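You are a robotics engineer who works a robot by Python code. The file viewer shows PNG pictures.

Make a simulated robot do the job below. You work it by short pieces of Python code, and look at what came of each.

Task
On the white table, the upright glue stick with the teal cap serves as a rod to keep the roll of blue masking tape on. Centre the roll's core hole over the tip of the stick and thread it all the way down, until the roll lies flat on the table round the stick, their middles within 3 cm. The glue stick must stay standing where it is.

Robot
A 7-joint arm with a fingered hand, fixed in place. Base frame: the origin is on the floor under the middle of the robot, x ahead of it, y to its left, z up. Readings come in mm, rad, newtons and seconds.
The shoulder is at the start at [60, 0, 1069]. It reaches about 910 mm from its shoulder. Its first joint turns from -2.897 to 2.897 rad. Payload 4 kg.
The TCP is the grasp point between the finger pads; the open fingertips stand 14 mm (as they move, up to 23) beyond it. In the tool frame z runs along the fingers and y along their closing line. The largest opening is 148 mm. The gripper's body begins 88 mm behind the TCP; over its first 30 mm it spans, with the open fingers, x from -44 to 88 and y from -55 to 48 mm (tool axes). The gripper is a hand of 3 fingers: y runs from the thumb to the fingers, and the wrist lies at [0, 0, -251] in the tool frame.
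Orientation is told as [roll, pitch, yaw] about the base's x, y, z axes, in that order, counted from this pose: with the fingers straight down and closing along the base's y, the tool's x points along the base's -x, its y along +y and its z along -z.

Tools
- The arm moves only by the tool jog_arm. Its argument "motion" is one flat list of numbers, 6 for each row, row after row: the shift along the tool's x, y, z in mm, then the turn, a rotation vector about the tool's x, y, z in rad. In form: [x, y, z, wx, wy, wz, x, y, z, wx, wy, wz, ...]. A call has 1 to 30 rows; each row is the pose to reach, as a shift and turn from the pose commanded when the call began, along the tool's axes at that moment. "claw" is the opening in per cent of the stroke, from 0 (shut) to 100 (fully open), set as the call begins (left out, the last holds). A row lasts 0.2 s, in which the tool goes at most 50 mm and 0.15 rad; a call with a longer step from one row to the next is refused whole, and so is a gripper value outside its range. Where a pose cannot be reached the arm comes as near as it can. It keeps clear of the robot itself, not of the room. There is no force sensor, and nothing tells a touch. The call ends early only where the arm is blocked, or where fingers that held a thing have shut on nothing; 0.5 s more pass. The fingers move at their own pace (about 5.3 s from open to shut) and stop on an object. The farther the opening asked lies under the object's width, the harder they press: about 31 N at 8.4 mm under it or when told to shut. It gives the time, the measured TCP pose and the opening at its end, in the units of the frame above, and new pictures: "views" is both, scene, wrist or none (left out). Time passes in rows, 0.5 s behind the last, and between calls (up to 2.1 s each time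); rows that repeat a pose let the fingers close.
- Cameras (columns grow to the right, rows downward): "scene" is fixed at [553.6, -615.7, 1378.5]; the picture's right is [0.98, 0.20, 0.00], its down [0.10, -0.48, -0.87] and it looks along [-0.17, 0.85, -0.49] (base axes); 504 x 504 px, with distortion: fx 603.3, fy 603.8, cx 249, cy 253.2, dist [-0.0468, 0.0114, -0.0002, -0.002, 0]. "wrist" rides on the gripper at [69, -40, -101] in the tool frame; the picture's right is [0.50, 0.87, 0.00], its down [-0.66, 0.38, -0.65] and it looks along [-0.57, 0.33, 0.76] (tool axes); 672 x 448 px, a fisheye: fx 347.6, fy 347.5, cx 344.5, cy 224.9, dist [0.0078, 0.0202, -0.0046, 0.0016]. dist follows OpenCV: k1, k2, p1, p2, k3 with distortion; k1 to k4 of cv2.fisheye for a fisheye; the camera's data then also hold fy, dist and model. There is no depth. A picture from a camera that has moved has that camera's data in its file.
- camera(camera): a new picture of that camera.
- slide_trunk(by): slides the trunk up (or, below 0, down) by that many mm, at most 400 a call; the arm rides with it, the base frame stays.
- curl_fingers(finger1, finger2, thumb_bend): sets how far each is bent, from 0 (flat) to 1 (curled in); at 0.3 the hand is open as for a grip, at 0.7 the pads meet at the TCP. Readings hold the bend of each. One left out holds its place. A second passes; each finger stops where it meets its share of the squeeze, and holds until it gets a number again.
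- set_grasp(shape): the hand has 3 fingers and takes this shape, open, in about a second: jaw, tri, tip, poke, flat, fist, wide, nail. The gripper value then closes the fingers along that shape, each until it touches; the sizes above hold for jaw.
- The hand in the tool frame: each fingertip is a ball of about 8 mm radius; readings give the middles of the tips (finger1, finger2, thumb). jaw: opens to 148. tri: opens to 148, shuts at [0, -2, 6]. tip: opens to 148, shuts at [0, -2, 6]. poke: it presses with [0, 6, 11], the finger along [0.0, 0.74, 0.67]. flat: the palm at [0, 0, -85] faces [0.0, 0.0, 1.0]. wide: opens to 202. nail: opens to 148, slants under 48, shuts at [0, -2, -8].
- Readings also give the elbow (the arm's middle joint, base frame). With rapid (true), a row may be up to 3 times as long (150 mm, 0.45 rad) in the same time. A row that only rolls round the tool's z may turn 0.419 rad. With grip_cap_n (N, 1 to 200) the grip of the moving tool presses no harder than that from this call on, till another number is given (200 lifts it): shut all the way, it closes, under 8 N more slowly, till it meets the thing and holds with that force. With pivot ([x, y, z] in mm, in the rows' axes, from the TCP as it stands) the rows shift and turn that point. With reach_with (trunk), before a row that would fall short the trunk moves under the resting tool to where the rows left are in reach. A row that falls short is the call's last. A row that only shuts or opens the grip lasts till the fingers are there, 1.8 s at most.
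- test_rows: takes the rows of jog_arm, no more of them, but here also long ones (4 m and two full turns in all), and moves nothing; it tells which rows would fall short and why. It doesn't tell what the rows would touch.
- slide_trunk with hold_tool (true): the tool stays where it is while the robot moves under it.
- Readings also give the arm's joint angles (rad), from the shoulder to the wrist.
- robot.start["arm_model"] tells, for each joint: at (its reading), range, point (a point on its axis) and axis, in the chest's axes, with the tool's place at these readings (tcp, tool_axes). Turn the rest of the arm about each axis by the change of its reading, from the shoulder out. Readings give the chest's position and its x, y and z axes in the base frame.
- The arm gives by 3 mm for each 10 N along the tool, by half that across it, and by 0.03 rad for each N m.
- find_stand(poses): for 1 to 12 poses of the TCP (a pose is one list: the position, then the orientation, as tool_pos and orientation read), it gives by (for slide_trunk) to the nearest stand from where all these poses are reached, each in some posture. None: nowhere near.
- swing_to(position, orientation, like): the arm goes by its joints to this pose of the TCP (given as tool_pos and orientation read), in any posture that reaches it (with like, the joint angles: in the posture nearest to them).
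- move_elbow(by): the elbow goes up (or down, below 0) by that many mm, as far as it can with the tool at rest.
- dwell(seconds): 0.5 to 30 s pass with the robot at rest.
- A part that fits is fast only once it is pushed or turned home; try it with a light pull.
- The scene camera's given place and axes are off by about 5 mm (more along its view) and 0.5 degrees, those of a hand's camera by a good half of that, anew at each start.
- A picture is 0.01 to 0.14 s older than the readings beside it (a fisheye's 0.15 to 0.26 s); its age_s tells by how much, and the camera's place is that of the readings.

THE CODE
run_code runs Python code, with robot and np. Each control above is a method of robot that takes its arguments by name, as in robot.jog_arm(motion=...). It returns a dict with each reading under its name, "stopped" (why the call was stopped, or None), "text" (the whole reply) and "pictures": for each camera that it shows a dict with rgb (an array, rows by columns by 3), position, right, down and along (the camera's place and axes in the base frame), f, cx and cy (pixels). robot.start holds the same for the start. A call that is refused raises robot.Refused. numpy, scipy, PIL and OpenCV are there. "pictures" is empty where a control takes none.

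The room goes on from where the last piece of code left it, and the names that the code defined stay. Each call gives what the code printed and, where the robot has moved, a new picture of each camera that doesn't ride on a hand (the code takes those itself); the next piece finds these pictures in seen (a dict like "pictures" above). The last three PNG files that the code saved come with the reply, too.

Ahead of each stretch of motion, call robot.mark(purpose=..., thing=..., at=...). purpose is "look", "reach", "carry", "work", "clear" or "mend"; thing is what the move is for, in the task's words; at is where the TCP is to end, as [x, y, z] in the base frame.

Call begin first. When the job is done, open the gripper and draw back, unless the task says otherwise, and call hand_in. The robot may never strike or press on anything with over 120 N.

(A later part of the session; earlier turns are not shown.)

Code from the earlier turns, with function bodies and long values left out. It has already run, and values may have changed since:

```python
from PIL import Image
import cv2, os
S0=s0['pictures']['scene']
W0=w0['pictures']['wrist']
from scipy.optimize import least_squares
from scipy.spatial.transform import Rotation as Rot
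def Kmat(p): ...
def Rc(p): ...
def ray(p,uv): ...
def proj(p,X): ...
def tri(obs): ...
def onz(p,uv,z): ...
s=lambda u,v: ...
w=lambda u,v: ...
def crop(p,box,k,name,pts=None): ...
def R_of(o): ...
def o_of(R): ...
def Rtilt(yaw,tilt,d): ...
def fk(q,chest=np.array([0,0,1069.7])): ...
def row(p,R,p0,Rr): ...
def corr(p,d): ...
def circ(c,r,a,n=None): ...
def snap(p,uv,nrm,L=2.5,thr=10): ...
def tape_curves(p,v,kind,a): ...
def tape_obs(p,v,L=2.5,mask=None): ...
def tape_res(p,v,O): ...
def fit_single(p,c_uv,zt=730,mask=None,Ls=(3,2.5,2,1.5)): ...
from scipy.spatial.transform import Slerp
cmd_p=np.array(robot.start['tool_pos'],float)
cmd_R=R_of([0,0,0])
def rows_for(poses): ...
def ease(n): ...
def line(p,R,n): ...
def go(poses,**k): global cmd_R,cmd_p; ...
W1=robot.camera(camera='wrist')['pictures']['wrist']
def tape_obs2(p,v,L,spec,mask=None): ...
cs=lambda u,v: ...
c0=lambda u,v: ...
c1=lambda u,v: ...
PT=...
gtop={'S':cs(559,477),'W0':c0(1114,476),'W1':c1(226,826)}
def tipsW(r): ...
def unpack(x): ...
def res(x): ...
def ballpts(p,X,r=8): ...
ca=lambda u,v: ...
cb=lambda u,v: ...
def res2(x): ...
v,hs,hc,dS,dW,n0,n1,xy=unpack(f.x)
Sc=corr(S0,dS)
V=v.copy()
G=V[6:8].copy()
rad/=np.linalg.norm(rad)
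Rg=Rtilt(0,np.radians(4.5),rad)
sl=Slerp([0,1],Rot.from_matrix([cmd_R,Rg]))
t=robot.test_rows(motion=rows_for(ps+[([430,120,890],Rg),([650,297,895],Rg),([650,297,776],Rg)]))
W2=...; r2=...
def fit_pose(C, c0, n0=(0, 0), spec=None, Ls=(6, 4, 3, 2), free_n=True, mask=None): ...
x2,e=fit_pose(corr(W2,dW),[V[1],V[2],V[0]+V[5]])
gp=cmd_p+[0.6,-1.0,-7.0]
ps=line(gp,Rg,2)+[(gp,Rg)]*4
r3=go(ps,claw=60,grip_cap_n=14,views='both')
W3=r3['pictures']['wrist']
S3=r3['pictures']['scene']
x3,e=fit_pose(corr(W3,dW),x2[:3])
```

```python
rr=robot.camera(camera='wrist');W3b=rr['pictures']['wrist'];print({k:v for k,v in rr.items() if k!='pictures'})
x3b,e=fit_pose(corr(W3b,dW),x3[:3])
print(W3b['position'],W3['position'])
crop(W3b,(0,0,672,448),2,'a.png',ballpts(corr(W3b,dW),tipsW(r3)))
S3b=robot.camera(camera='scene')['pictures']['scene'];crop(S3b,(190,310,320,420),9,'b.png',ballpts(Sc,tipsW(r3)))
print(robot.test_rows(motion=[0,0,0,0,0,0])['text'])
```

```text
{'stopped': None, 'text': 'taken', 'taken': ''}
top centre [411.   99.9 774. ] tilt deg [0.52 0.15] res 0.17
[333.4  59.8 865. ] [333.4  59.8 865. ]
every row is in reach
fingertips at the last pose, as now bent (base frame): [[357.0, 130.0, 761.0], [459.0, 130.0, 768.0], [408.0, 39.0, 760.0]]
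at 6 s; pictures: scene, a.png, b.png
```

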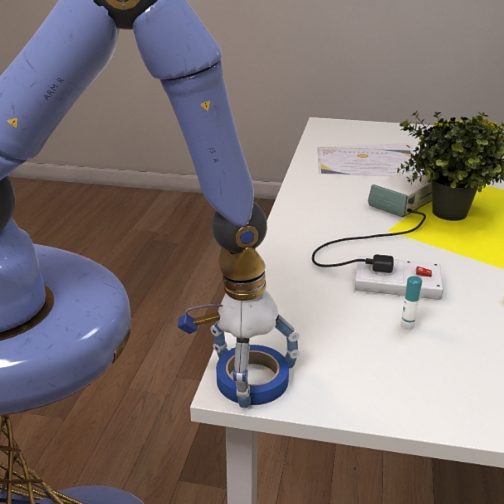

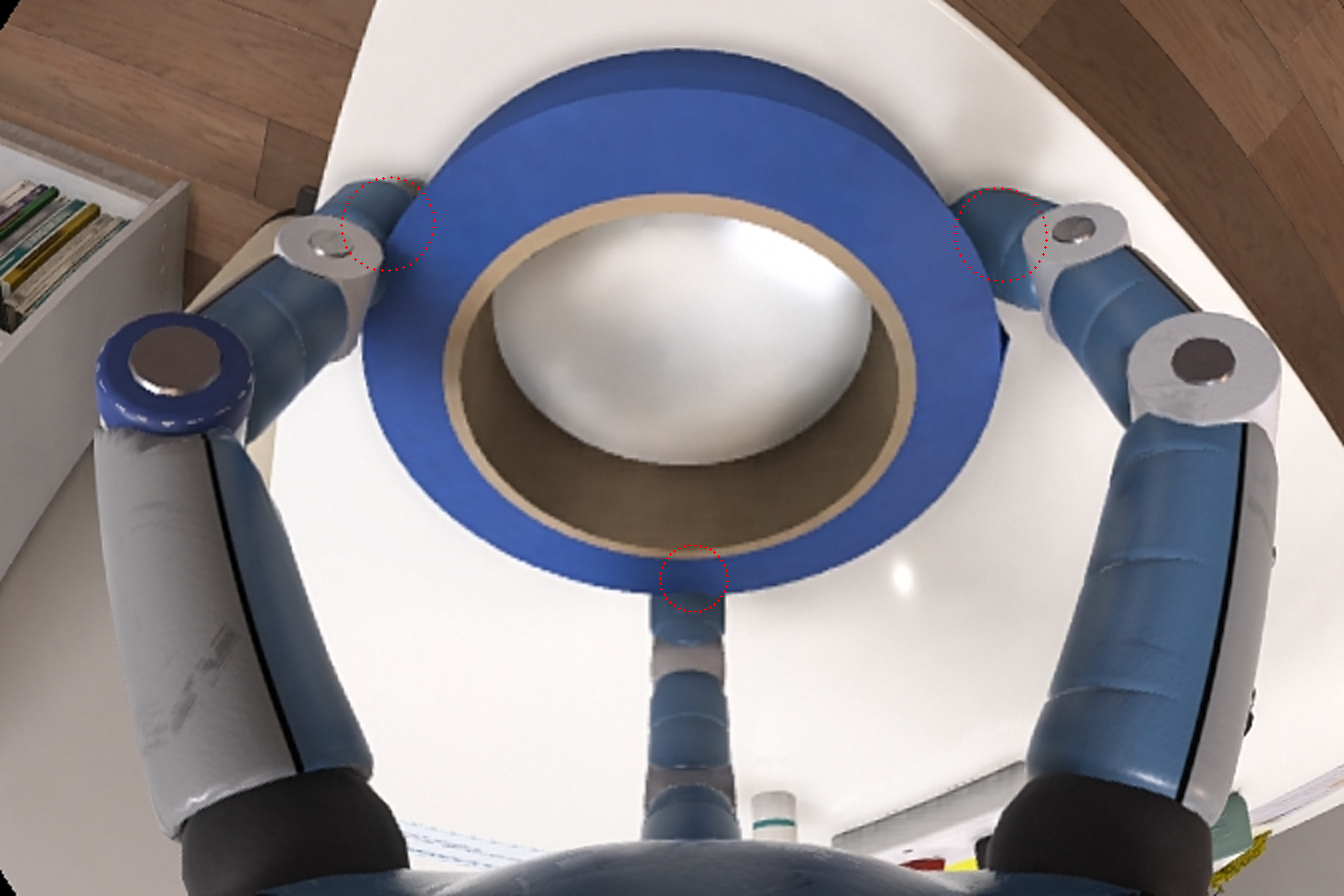

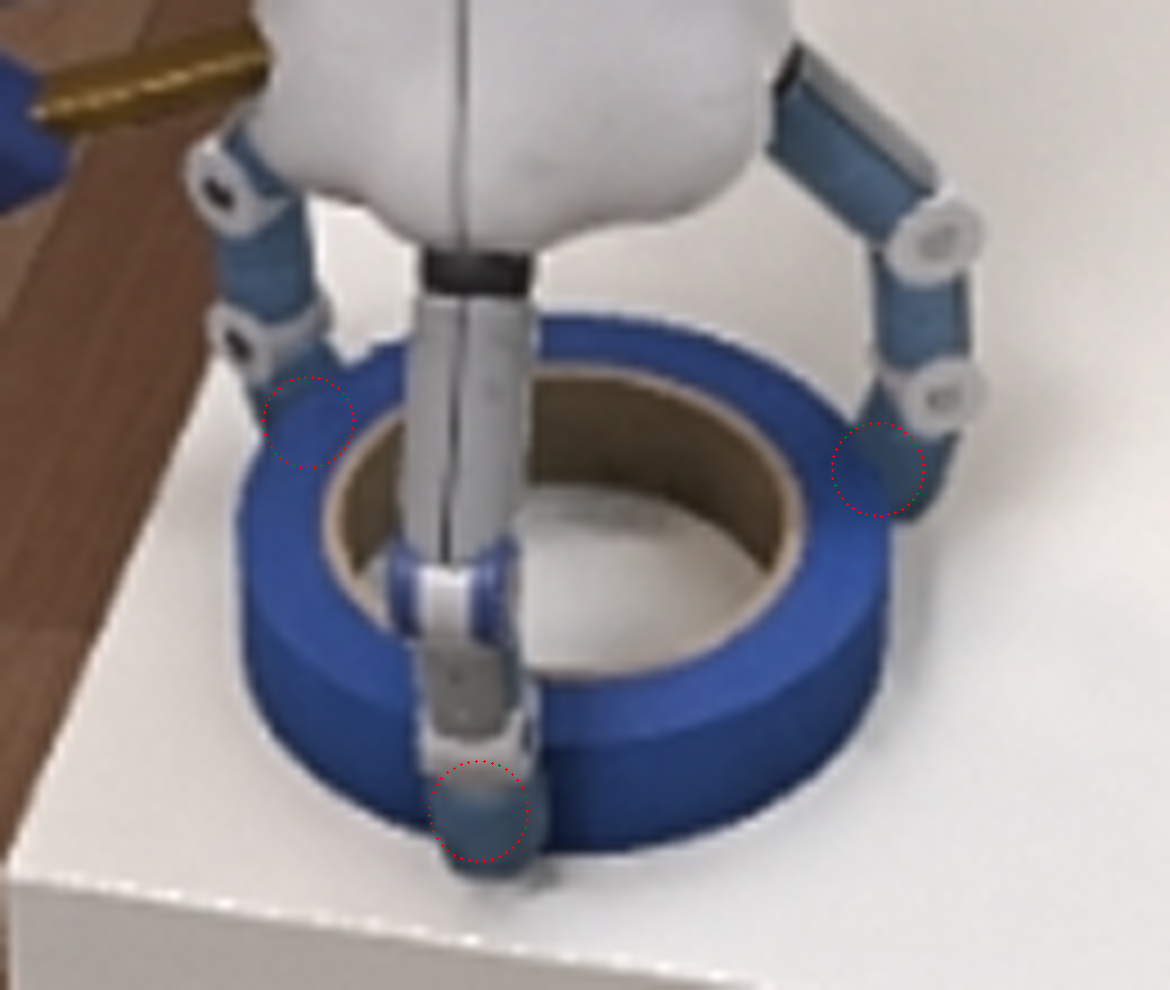

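```python
grasp_cmd=cmd_p.copy()
top=np.array([649.5,298.5,890.])
def bez(B,u): return (1-u)**3*B[0]+3*u*(1-u)**2*B[1]+3*u*u*(1-u)*B[2]+u**3*B[3]
d=top-cmd_p
B=[cmd_p.copy(),cmd_p+[0,0,135],cmd_p+d*[.3,.3,0]+[0,0,132],top]
uu=np.linspace(0,1,400);pts=np.array([bez(B,u) for u in uu]);sarc=np.r_[0,np.cumsum(np.linalg.norm(np.diff(pts,axis=0),axis=1))]
ps=[(bez(B,np.interp(e*sarc[-1],sarc,uu)),Rg) for e in ease(18)]
for p,_ in ps: print(p.round(0),round(np.linalg.norm(p[:2]-G)),round(p[2]-21-843.5))
ok=all(p[2]-21-843.5>15 for p,_ in ps if np.linalg.norm(p[:2]-G)<130)
t=robot.test_rows(motion=rows_for(ps+[([649.5,298.5,769],Rg)]));print(t['text'],ok)
if ok and t['text'].startswith('every row'):
    robot.mark(purpose='carry',thing='roll of blue masking tape',at=top.tolist())
    r4=go(ps,views='both');W4=r4['pictures']['wrist'];S4=r4['pictures']['scene']
    C=corr(W4,dW)
    x4,e=fit_pose(C,x3[:3]+np.array(r4['tool_pos'])-r3['tool_pos'])
    a=np.linspace(0,6.28,30)
    sp=np.vstack([circ([*G,V[0]+z],V[8],a) for z in (0,V[9])])
    crop(W4,(0,0,672,448),2,'a.png',np.vstack([e,proj(C,sp)]));crop(S4,(350,200,490,350),7,'b.png')
```

```text
[409. 101. 772.] 313 -92
[409. 101. 781.] 313 -83
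[410. 102. 795.] 312 -69
[412. 104. 815.] 308 -50
[419. 109. 837.] 301 -27
[431. 119. 860.] 285 -5
[450. 135. 877.] 260 12
[474. 154. 887.] 229 23
[500. 176. 893.] 195 28
[526. 197. 895.] 162 30
[551. 218. 895.] 129 30
[575. 237. 894.] 99 30
[596. 255. 893.] 71 29
[614. 270. 892.] 47 28
[629. 282. 891.] 28 27
[640. 291. 891.] 13 26
[647. 297. 890.] 5 26
[650. 298. 890.] 2 26
every row is in reach
fingertips at the last pose, as now bent (base frame): [[598.0, 328.0, 761.0], [700.0, 328.0, 768.0], [649.0, 237.0, 760.0]] True
time: 10.3
tool_pos: [648.6, 300.8, 888.4]
orientation: [0.035, -0.068, 0.001]
finger_gap: 102.1
shape: jaw
bend: [0.43, 0.43, 0.43]
fingertips: [[50.7, 27.1, 5.0], [-51.0, 26.8, 5.7], [0.4, -63.1, 6.2]]
joint angles: [-0.394, 1.126, 0.23, 0.702, -0.22, 1.253, -1.023]
elbow: [351.4, 128.0, 1181.9]
joints allow a turn about the tool's z of: [4.363, -2.094]
trunk travel left (down, up): [-504.0, 86.0]
chest position: [-0.8, 0.2, 1069.7]
chest axes: [[1.0, 0.0, -0.0003], [0.0, 1.0, -0.0003], [0.0003, 0.0003, 1.0]]
cmd [649.5 298.5 890. ] [ 0.035 -0.07  -0.001] stopped None
top centre [649.8 297.4 893.4] tilt deg [0.35 0.  ] res 0.16
at 10 s; pictures: scene, a.png, b.png
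```

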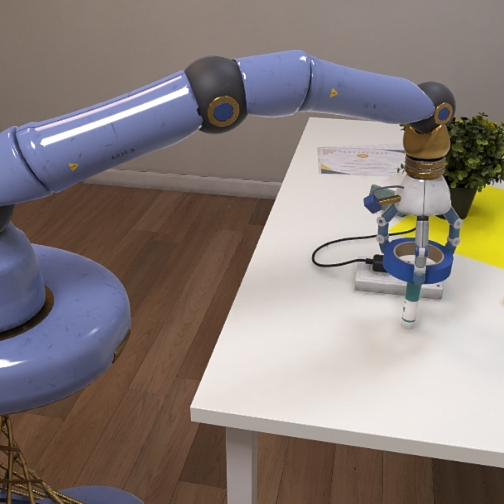

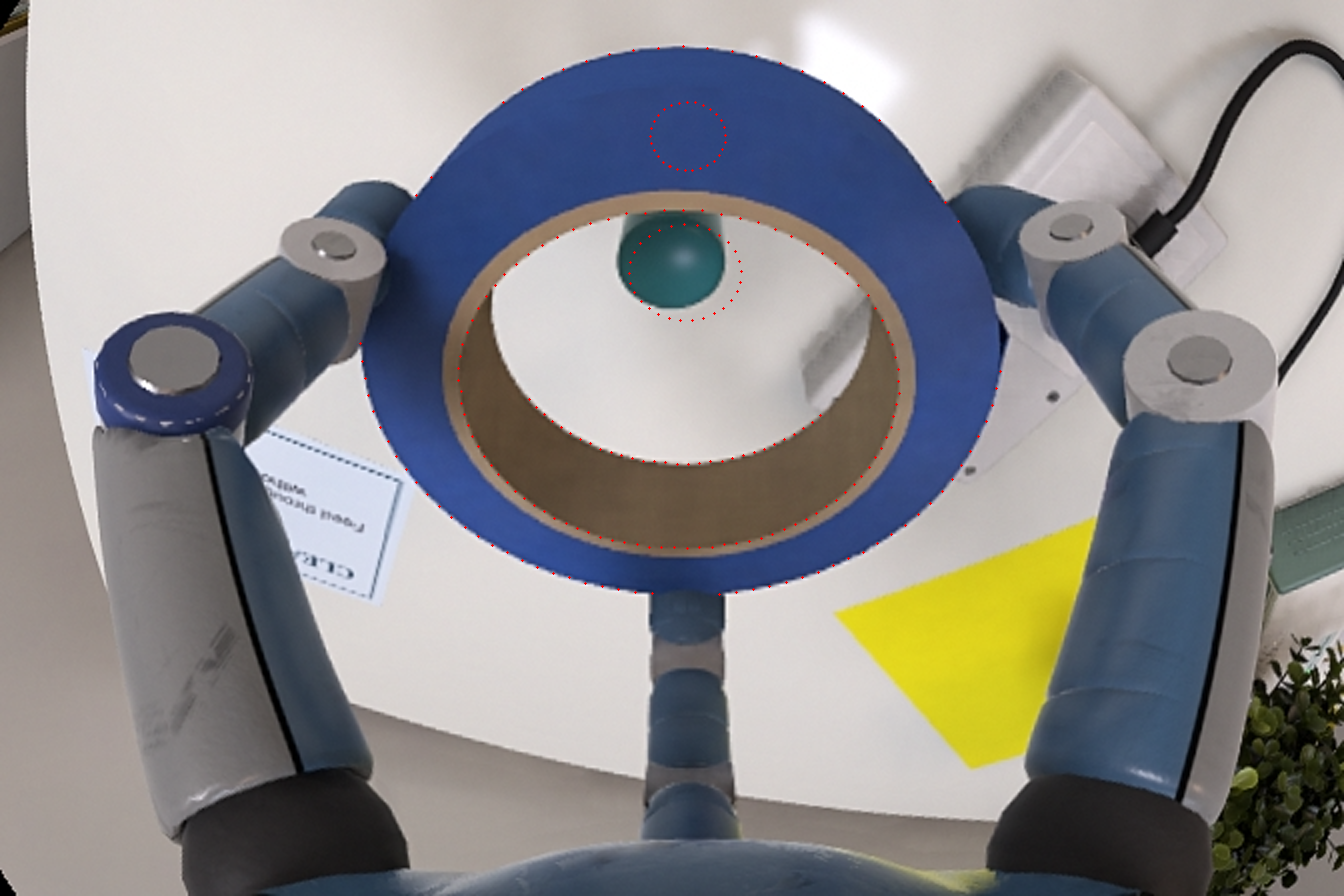

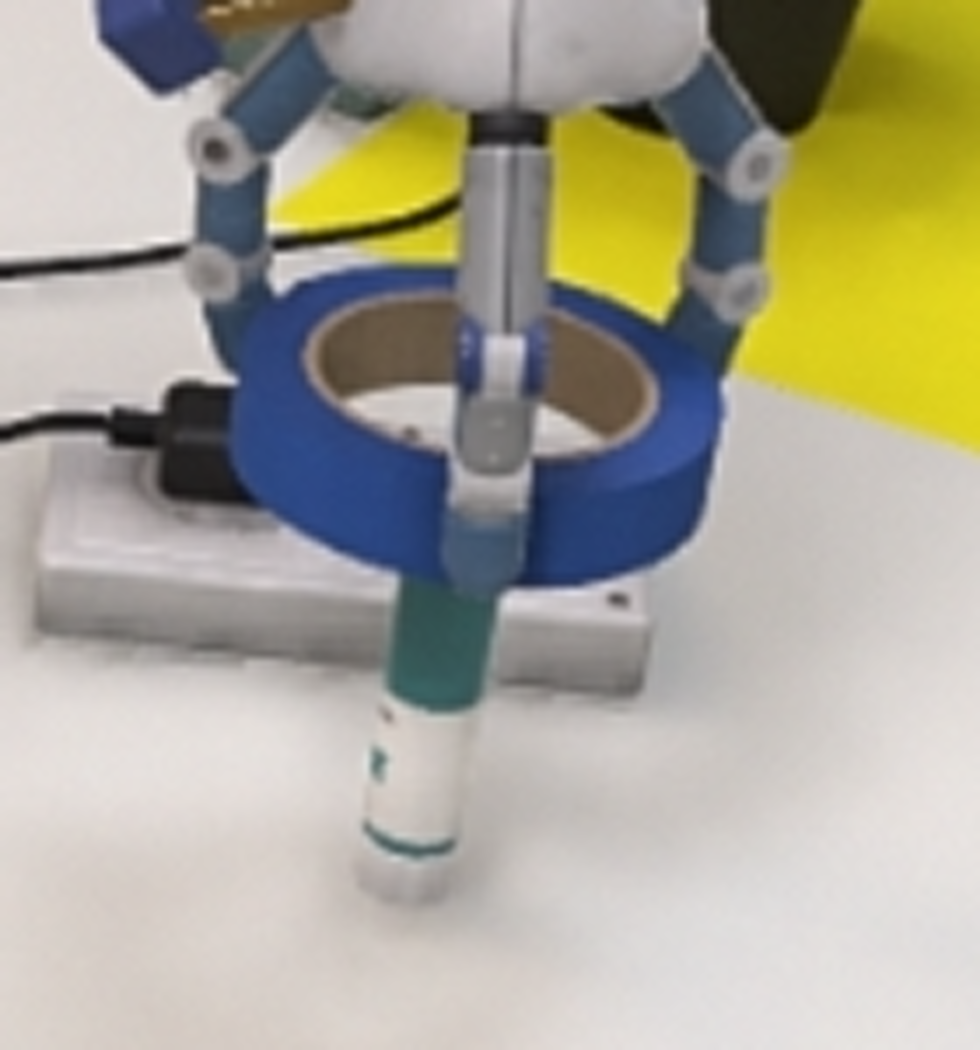

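```python
C4=corr(W4,dW);C0=corr(W0,dW+n0);C1=corr(W1,dW+n1)
print(onz(C4,w(672,263),843.3))
Gt,e=tri([(C4,w(672,263)),(C1,gtop['W1']),(C0,gtop['W0']),(Sc,gtop['S'])]);print(Gt,e)
print('yel',tri([(C4,w(835,613)),(C1,PT['yel']['W1']),(C0,PT['yel']['W0'])]))
print('sFL',tri([(C4,w(1053,397)),(Sc,PT['sFL']['S']),(C0,PT['sFL']['W0'])]),V[0]+hs)
print('sFR',tri([(C4,w(970,470)),(Sc,PT['sFR']['S']),(C0,PT['sFR']['W0']),(C1,PT['sFR']['W1'])]))
print(fk(np.array(r4['joint angles']))[0],fk(np.array(r3['joint angles']))[0])
xs,e=fit_pose(Sc,x4[:3],Ls=(3,2,1.5),spec=[('ot',95,265),('ob',-80,-25),('ob',25,80)],free_n=False,mask=lambda e:abs(e[:,0]-421)>9)
print('palm height at the end',769+85*np.cos(np.radians(4.5)))
```

```text
[[649.98083443 295.10807551 843.3       ]]
[649.63561392 296.50694656 844.08196353] [array([3. , 1.6]), array([-2.2, -0.2]), array([0.4, 0.1]), array([-0.4,  0.2])]
yel (array([861.44290913, 530.40136978, 751.26177923]), [array([0.9, 0.3]), array([-0.7, -0.1]), array([ 0.1, -0.1])])
sFL (array([652.70759619, 479.54959667, 776.19845593]), [array([ 0.8, -0.2]), array([0., 0.]), array([-0.3,  0.1])]) 774.787396823623
sFR (array([705.93533419, 481.43868569, 774.91616905]), [array([1.1, 0.4]), array([-0.1,  0.1]), array([-0.2, -0. ]), array([-0.3,  0. ])])
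[648.26431973 299.56298278 890.12686459] [408.13021061 102.19509899 770.24972955]
top centre [644.5 260.6 912.1] tilt deg [0. 0.] res 0.29
palm height at the end 853.7379733673158
at 10 s; pictures: none, as the robot has not moved
```

```python
end=np.array([649.6,296.7,770.0]);ps=[]
for u in ease(14):
    uu=min(1,u*5);ps.append((cmd_p+(end-cmd_p)*[uu,uu,u],Rg))
t=robot.test_rows(motion=rows_for(ps));print(t['text'])
if t['text'].startswith('every row'):
    robot.mark(purpose='carry',thing='roll of blue masking tape',at=end.tolist())
    r5=go(ps,views='both');W5=r5['pictures']['wrist'];S5=r5['pictures']['scene']
    C=corr(W5,dW)
    x5,e=fit_pose(C,x4[:3]+np.array(r5['tool_pos'])-r4['tool_pos'],mask=lambda e:(abs(e[:,0]-340)>70)|(e[:,1]<120))
    crop(W5,(0,0,672,448),2,'a.png',e);crop(S5,(345,230,485,370),7,'b.png')
```

```text
every row is in reach
fingertips at the last pose, as now bent (base frame): [[598.0, 325.0, 761.0], [700.0, 325.0, 769.0], [649.0, 235.0, 762.0]]
time: 13.4
tool_pos: [648.1, 298.4, 770.5]
orientation: [0.037, -0.068, 0.0]
finger_gap: 101.5
shape: jaw
bend: [0.43, 0.43, 0.42]
fingertips: [[50.7, 27.1, 5.0], [-51.0, 26.8, 5.7], [0.4, -63.1, 6.2]]
joint angles: [-0.394, 1.295, 0.213, 0.737, -0.236, 1.049, -1.016]
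elbow: [364.0, 135.6, 1129.6]
joints allow a turn about the tool's z of: [4.363, -2.094]
trunk travel left (down, up): [-504.0, 86.0]
chest position: [-0.9, 0.1, 1069.7]
chest axes: [[1.0, 0.0, -0.0002], [0.0, 1.0, -0.0002], [0.0002, 0.0002, 1.0]]
cmd [649.6 296.7 770. ] [ 0.035 -0.07  -0.001] stopped None
top centre [651.3 295.1 773.8] tilt deg [ 0.29 -0.17] res 0.15
at 13 s; pictures: scene, a.png, b.png
```

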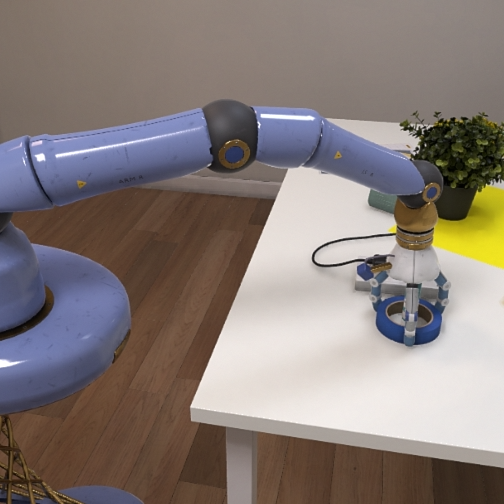

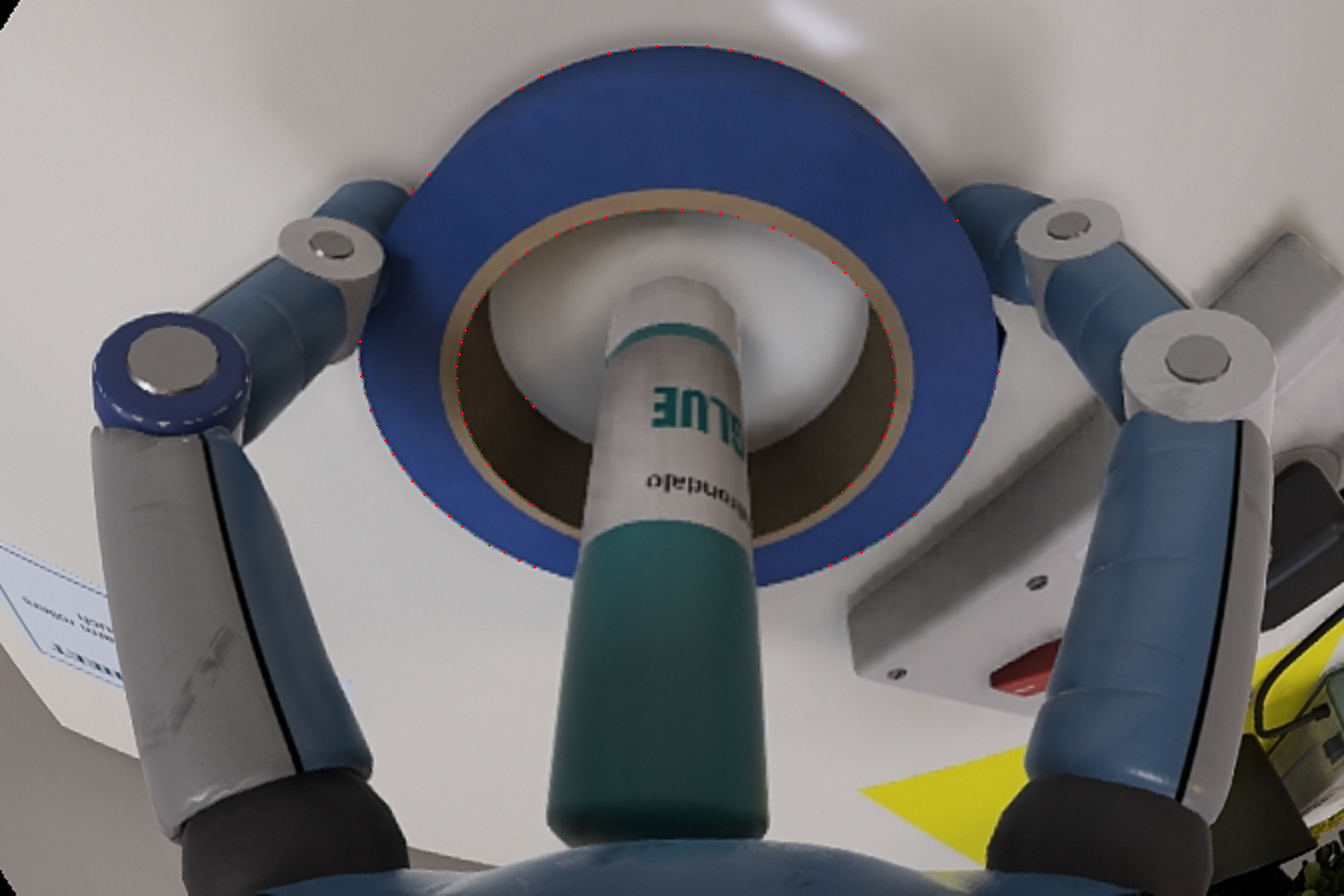

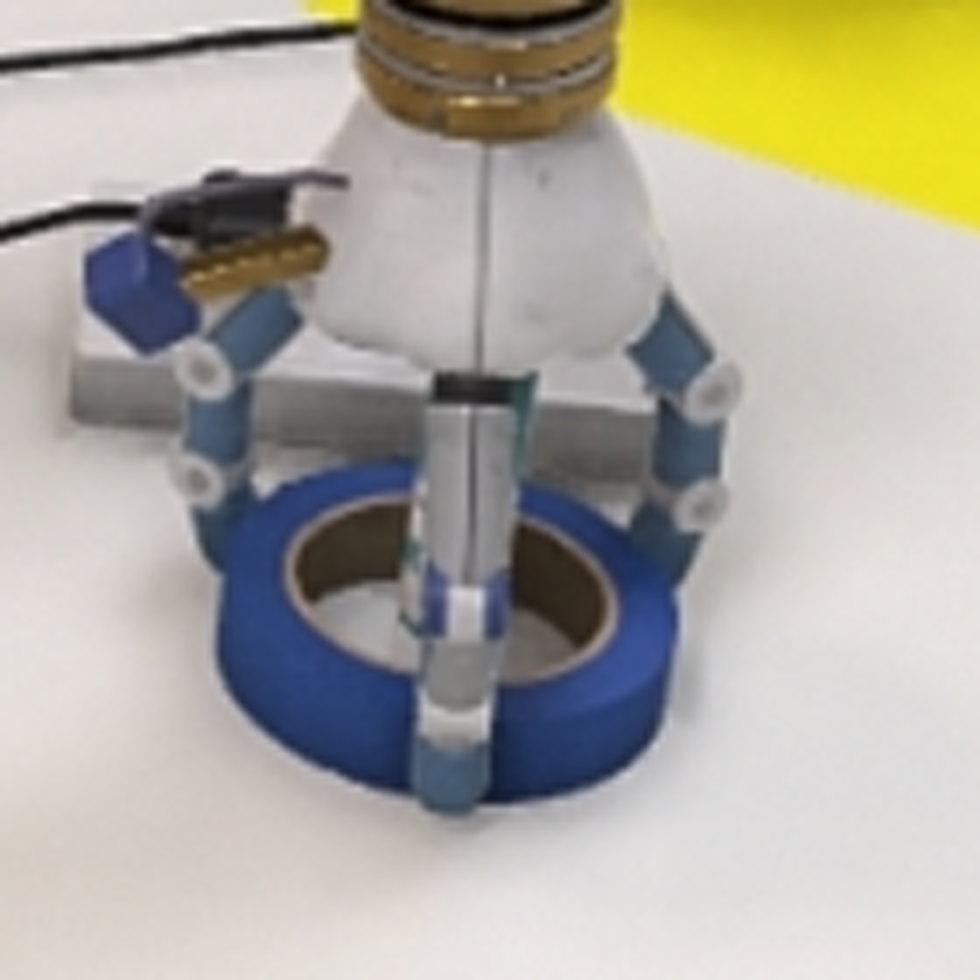

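```python
away=np.array([540.,235.,945.])
robot.mark(purpose='clear',thing='roll of blue masking tape',at=away.tolist())
r6=go([(cmd_p.copy(),Rg)],claw=100)
if r6['finger_gap']>125:
    mid=cmd_p+[0,0,100]
    B=[mid,mid+[0,0,45],away+[60,34,-8],away]
    pts=np.vstack([np.linspace(cmd_p,mid,100)[:-1],[bez(B,u) for u in np.linspace(0,1,200)]])
    sarc=np.r_[0,np.cumsum(np.linalg.norm(np.diff(pts,axis=0),axis=1))]
    ps=[(np.array([np.interp(e*sarc[-1],sarc,pts[:,i]) for i in range(3)]),Rg) for e in ease(13)]
    print(np.array([p for p,_ in ps]).round(0))
    t=robot.test_rows(motion=rows_for(ps));print(t['text'])
    if t['text'].startswith('every row'):
        r7=go(ps,views='both');W7=r7['pictures']['wrist'];S7=r7['pictures']['scene']
        crop(W7,(0,0,672,448),2,'a.png')
        A=[cv2.resize(S['rgb'][240:360,345:465],None,fx=6,fy=6,interpolation=cv2.INTER_CUBIC) for S in (S0,S7)]
        Image.fromarray(np.hstack(A)).save('b.png')
        C=corr(S7,dS);vv,O=fit_single(C,proj(C,x5[:3])[0],zt=V[0],mask=lambda e:(abs(e[:,0]-411)>10)|(e[:,1]>328))
        print('stick',G,'offset',np.linalg.norm(vv[1:3]-G))
```

```text
time: 14.9
tool_pos: [648.1, 298.4, 770.8]
orientation: [0.037, -0.068, 0.0]
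finger_gap: 147.9
shape: jaw
bend: [0.3, 0.3, 0.3]
fingertips: [[71.8, 41.0, 6.4], [-70.8, 42.4, 6.3], [0.1, -81.9, 5.5]]
joint angles: [-0.394, 1.295, 0.213, 0.737, -0.236, 1.049, -1.016]
elbow: [364.0, 135.6, 1129.6]
joints allow a turn about the tool's z of: [4.363, -2.094]
trunk travel left (down, up): [-504.0, 86.0]
chest position: [-1.0, 0.1, 1069.7]
chest axes: [[1.0, 0.0, -0.0001], [0.0, 1.0, -0.0002], [0.0001, 0.0002, 1.0]]
cmd [649.6 296.7 770. ] [ 0.035 -0.07  -0.001] stopped None
[[650. 297. 774.]
 [650. 297. 785.]
 [650. 297. 803.]
 [650. 297. 826.]
 [650. 297. 854.]
 [648. 296. 884.]
 [633. 287. 909.]
 [610. 275. 925.]
 [588. 262. 935.]
 [568. 251. 940.]
 [553. 242. 943.]
 [543. 237. 945.]
 [540. 235. 945.]]
every row is in reach
fingertips at the last pose, as now bent (base frame): [[468.0, 277.0, 936.0], [610.0, 277.0, 946.0], [539.0, 154.0, 936.0]]
time: 18.1
tool_pos: [539.3, 234.5, 944.4]
orientation: [0.037, -0.068, 0.0]
finger_gap: 147.9
shape: jaw
bend: [0.3, 0.3, 0.3]
fingertips: [[71.8, 41.0, 6.4], [-70.8, 42.4, 6.3], [0.1, -81.9, 5.5]]
joint angles: [-0.276, 0.602, 0.262, 1.518, -0.182, 0.963, -0.986]
elbow: [269.0, 70.0, 1328.3]
joints allow a turn about the tool's z of: [4.712, -2.618]
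trunk travel left (down, up): [-504.0, 86.0]
chest position: [-1.0, 0.0, 1069.7]
chest axes: [[1.0, 0.0, 0.0], [0.0, 1.0, -0.0001], [0.0, 0.0001, 1.0]]
cmd [540. 235. 945.] [ 0.035 -0.07  -0.001] stopped None
[748.3 650.5 297.8  56.1  37.6  24.7] 0.11
stick [651.10959574 299.16110763] offset 1.5324784431614313
at 18 s; pictures: scene, a.png, b.png
```

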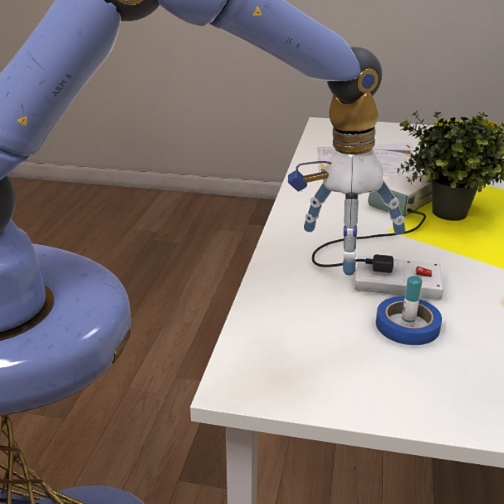

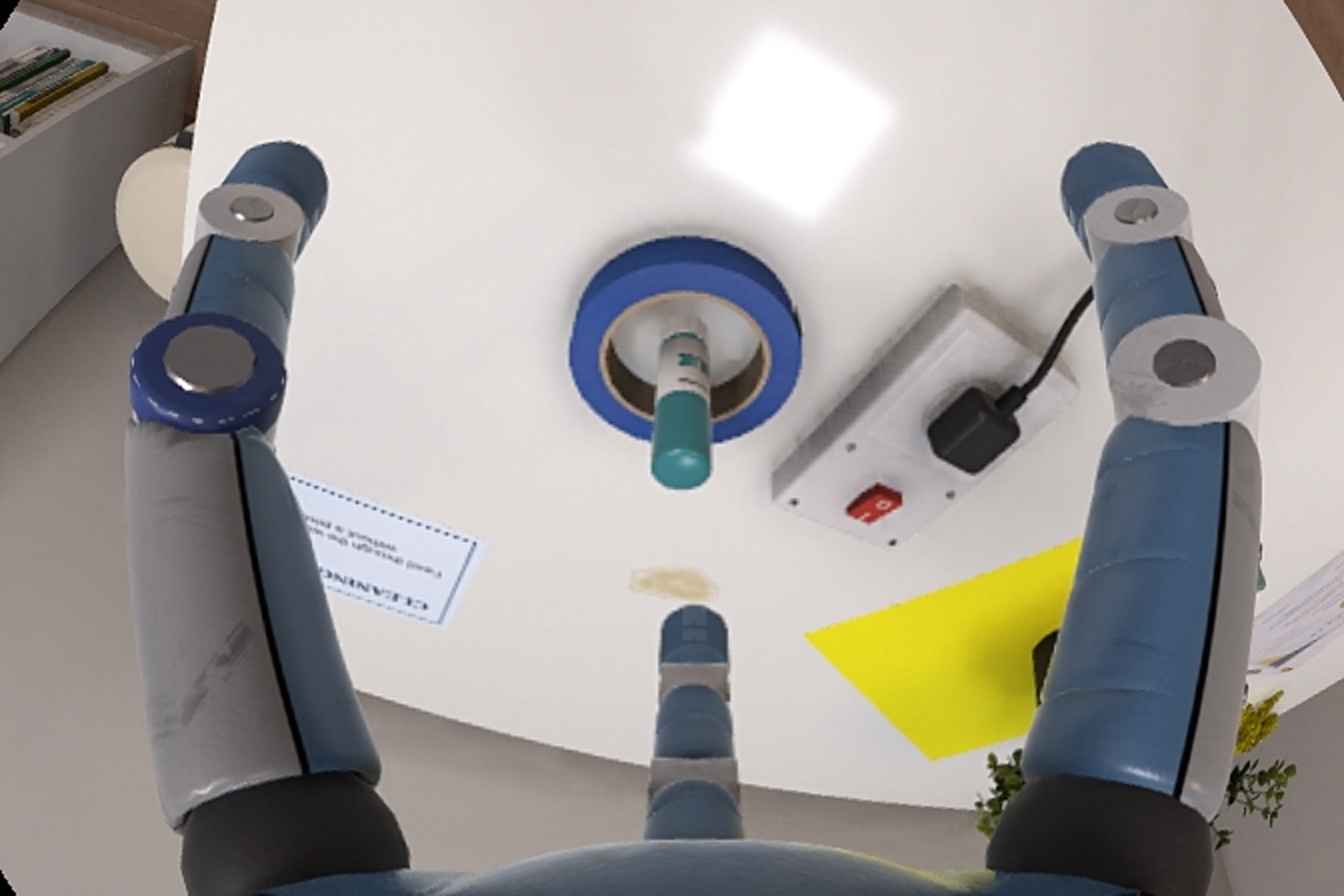

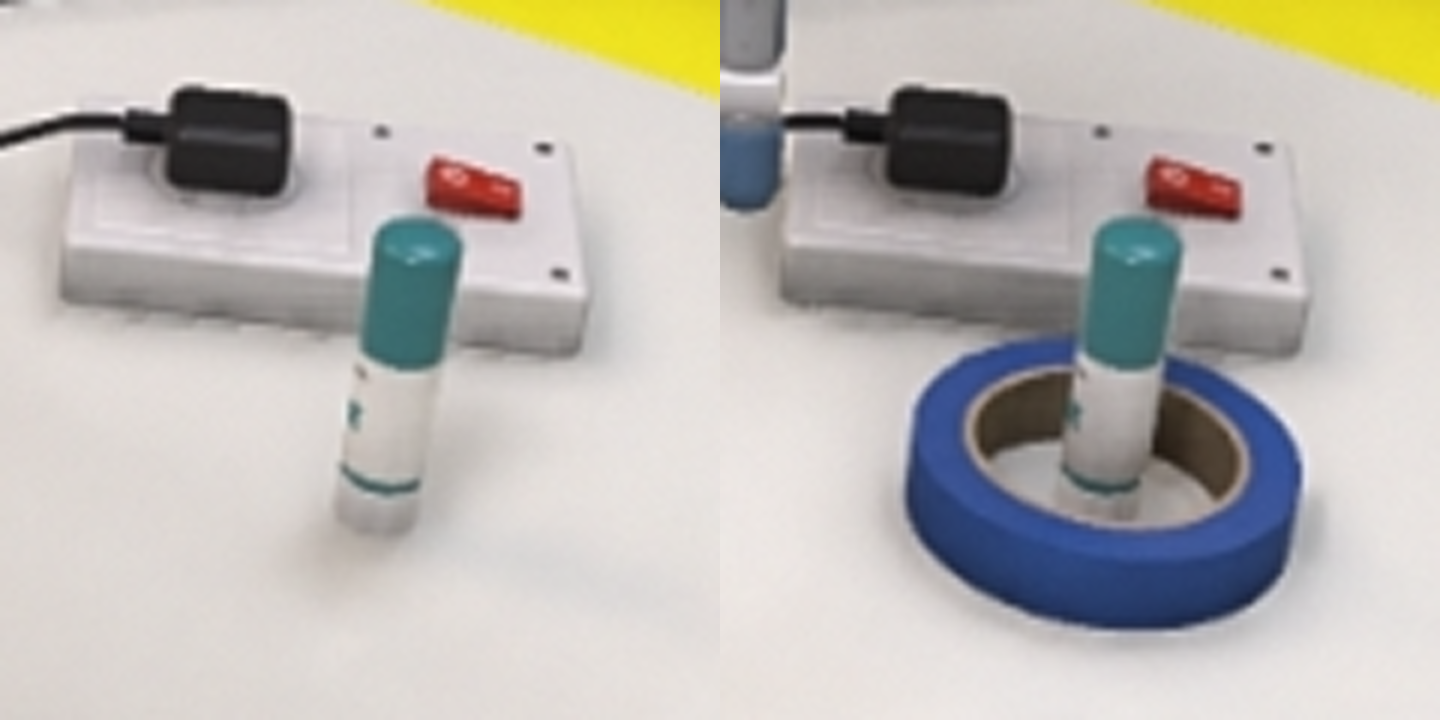

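Request:
hand_in()

```text
Handed in.
```

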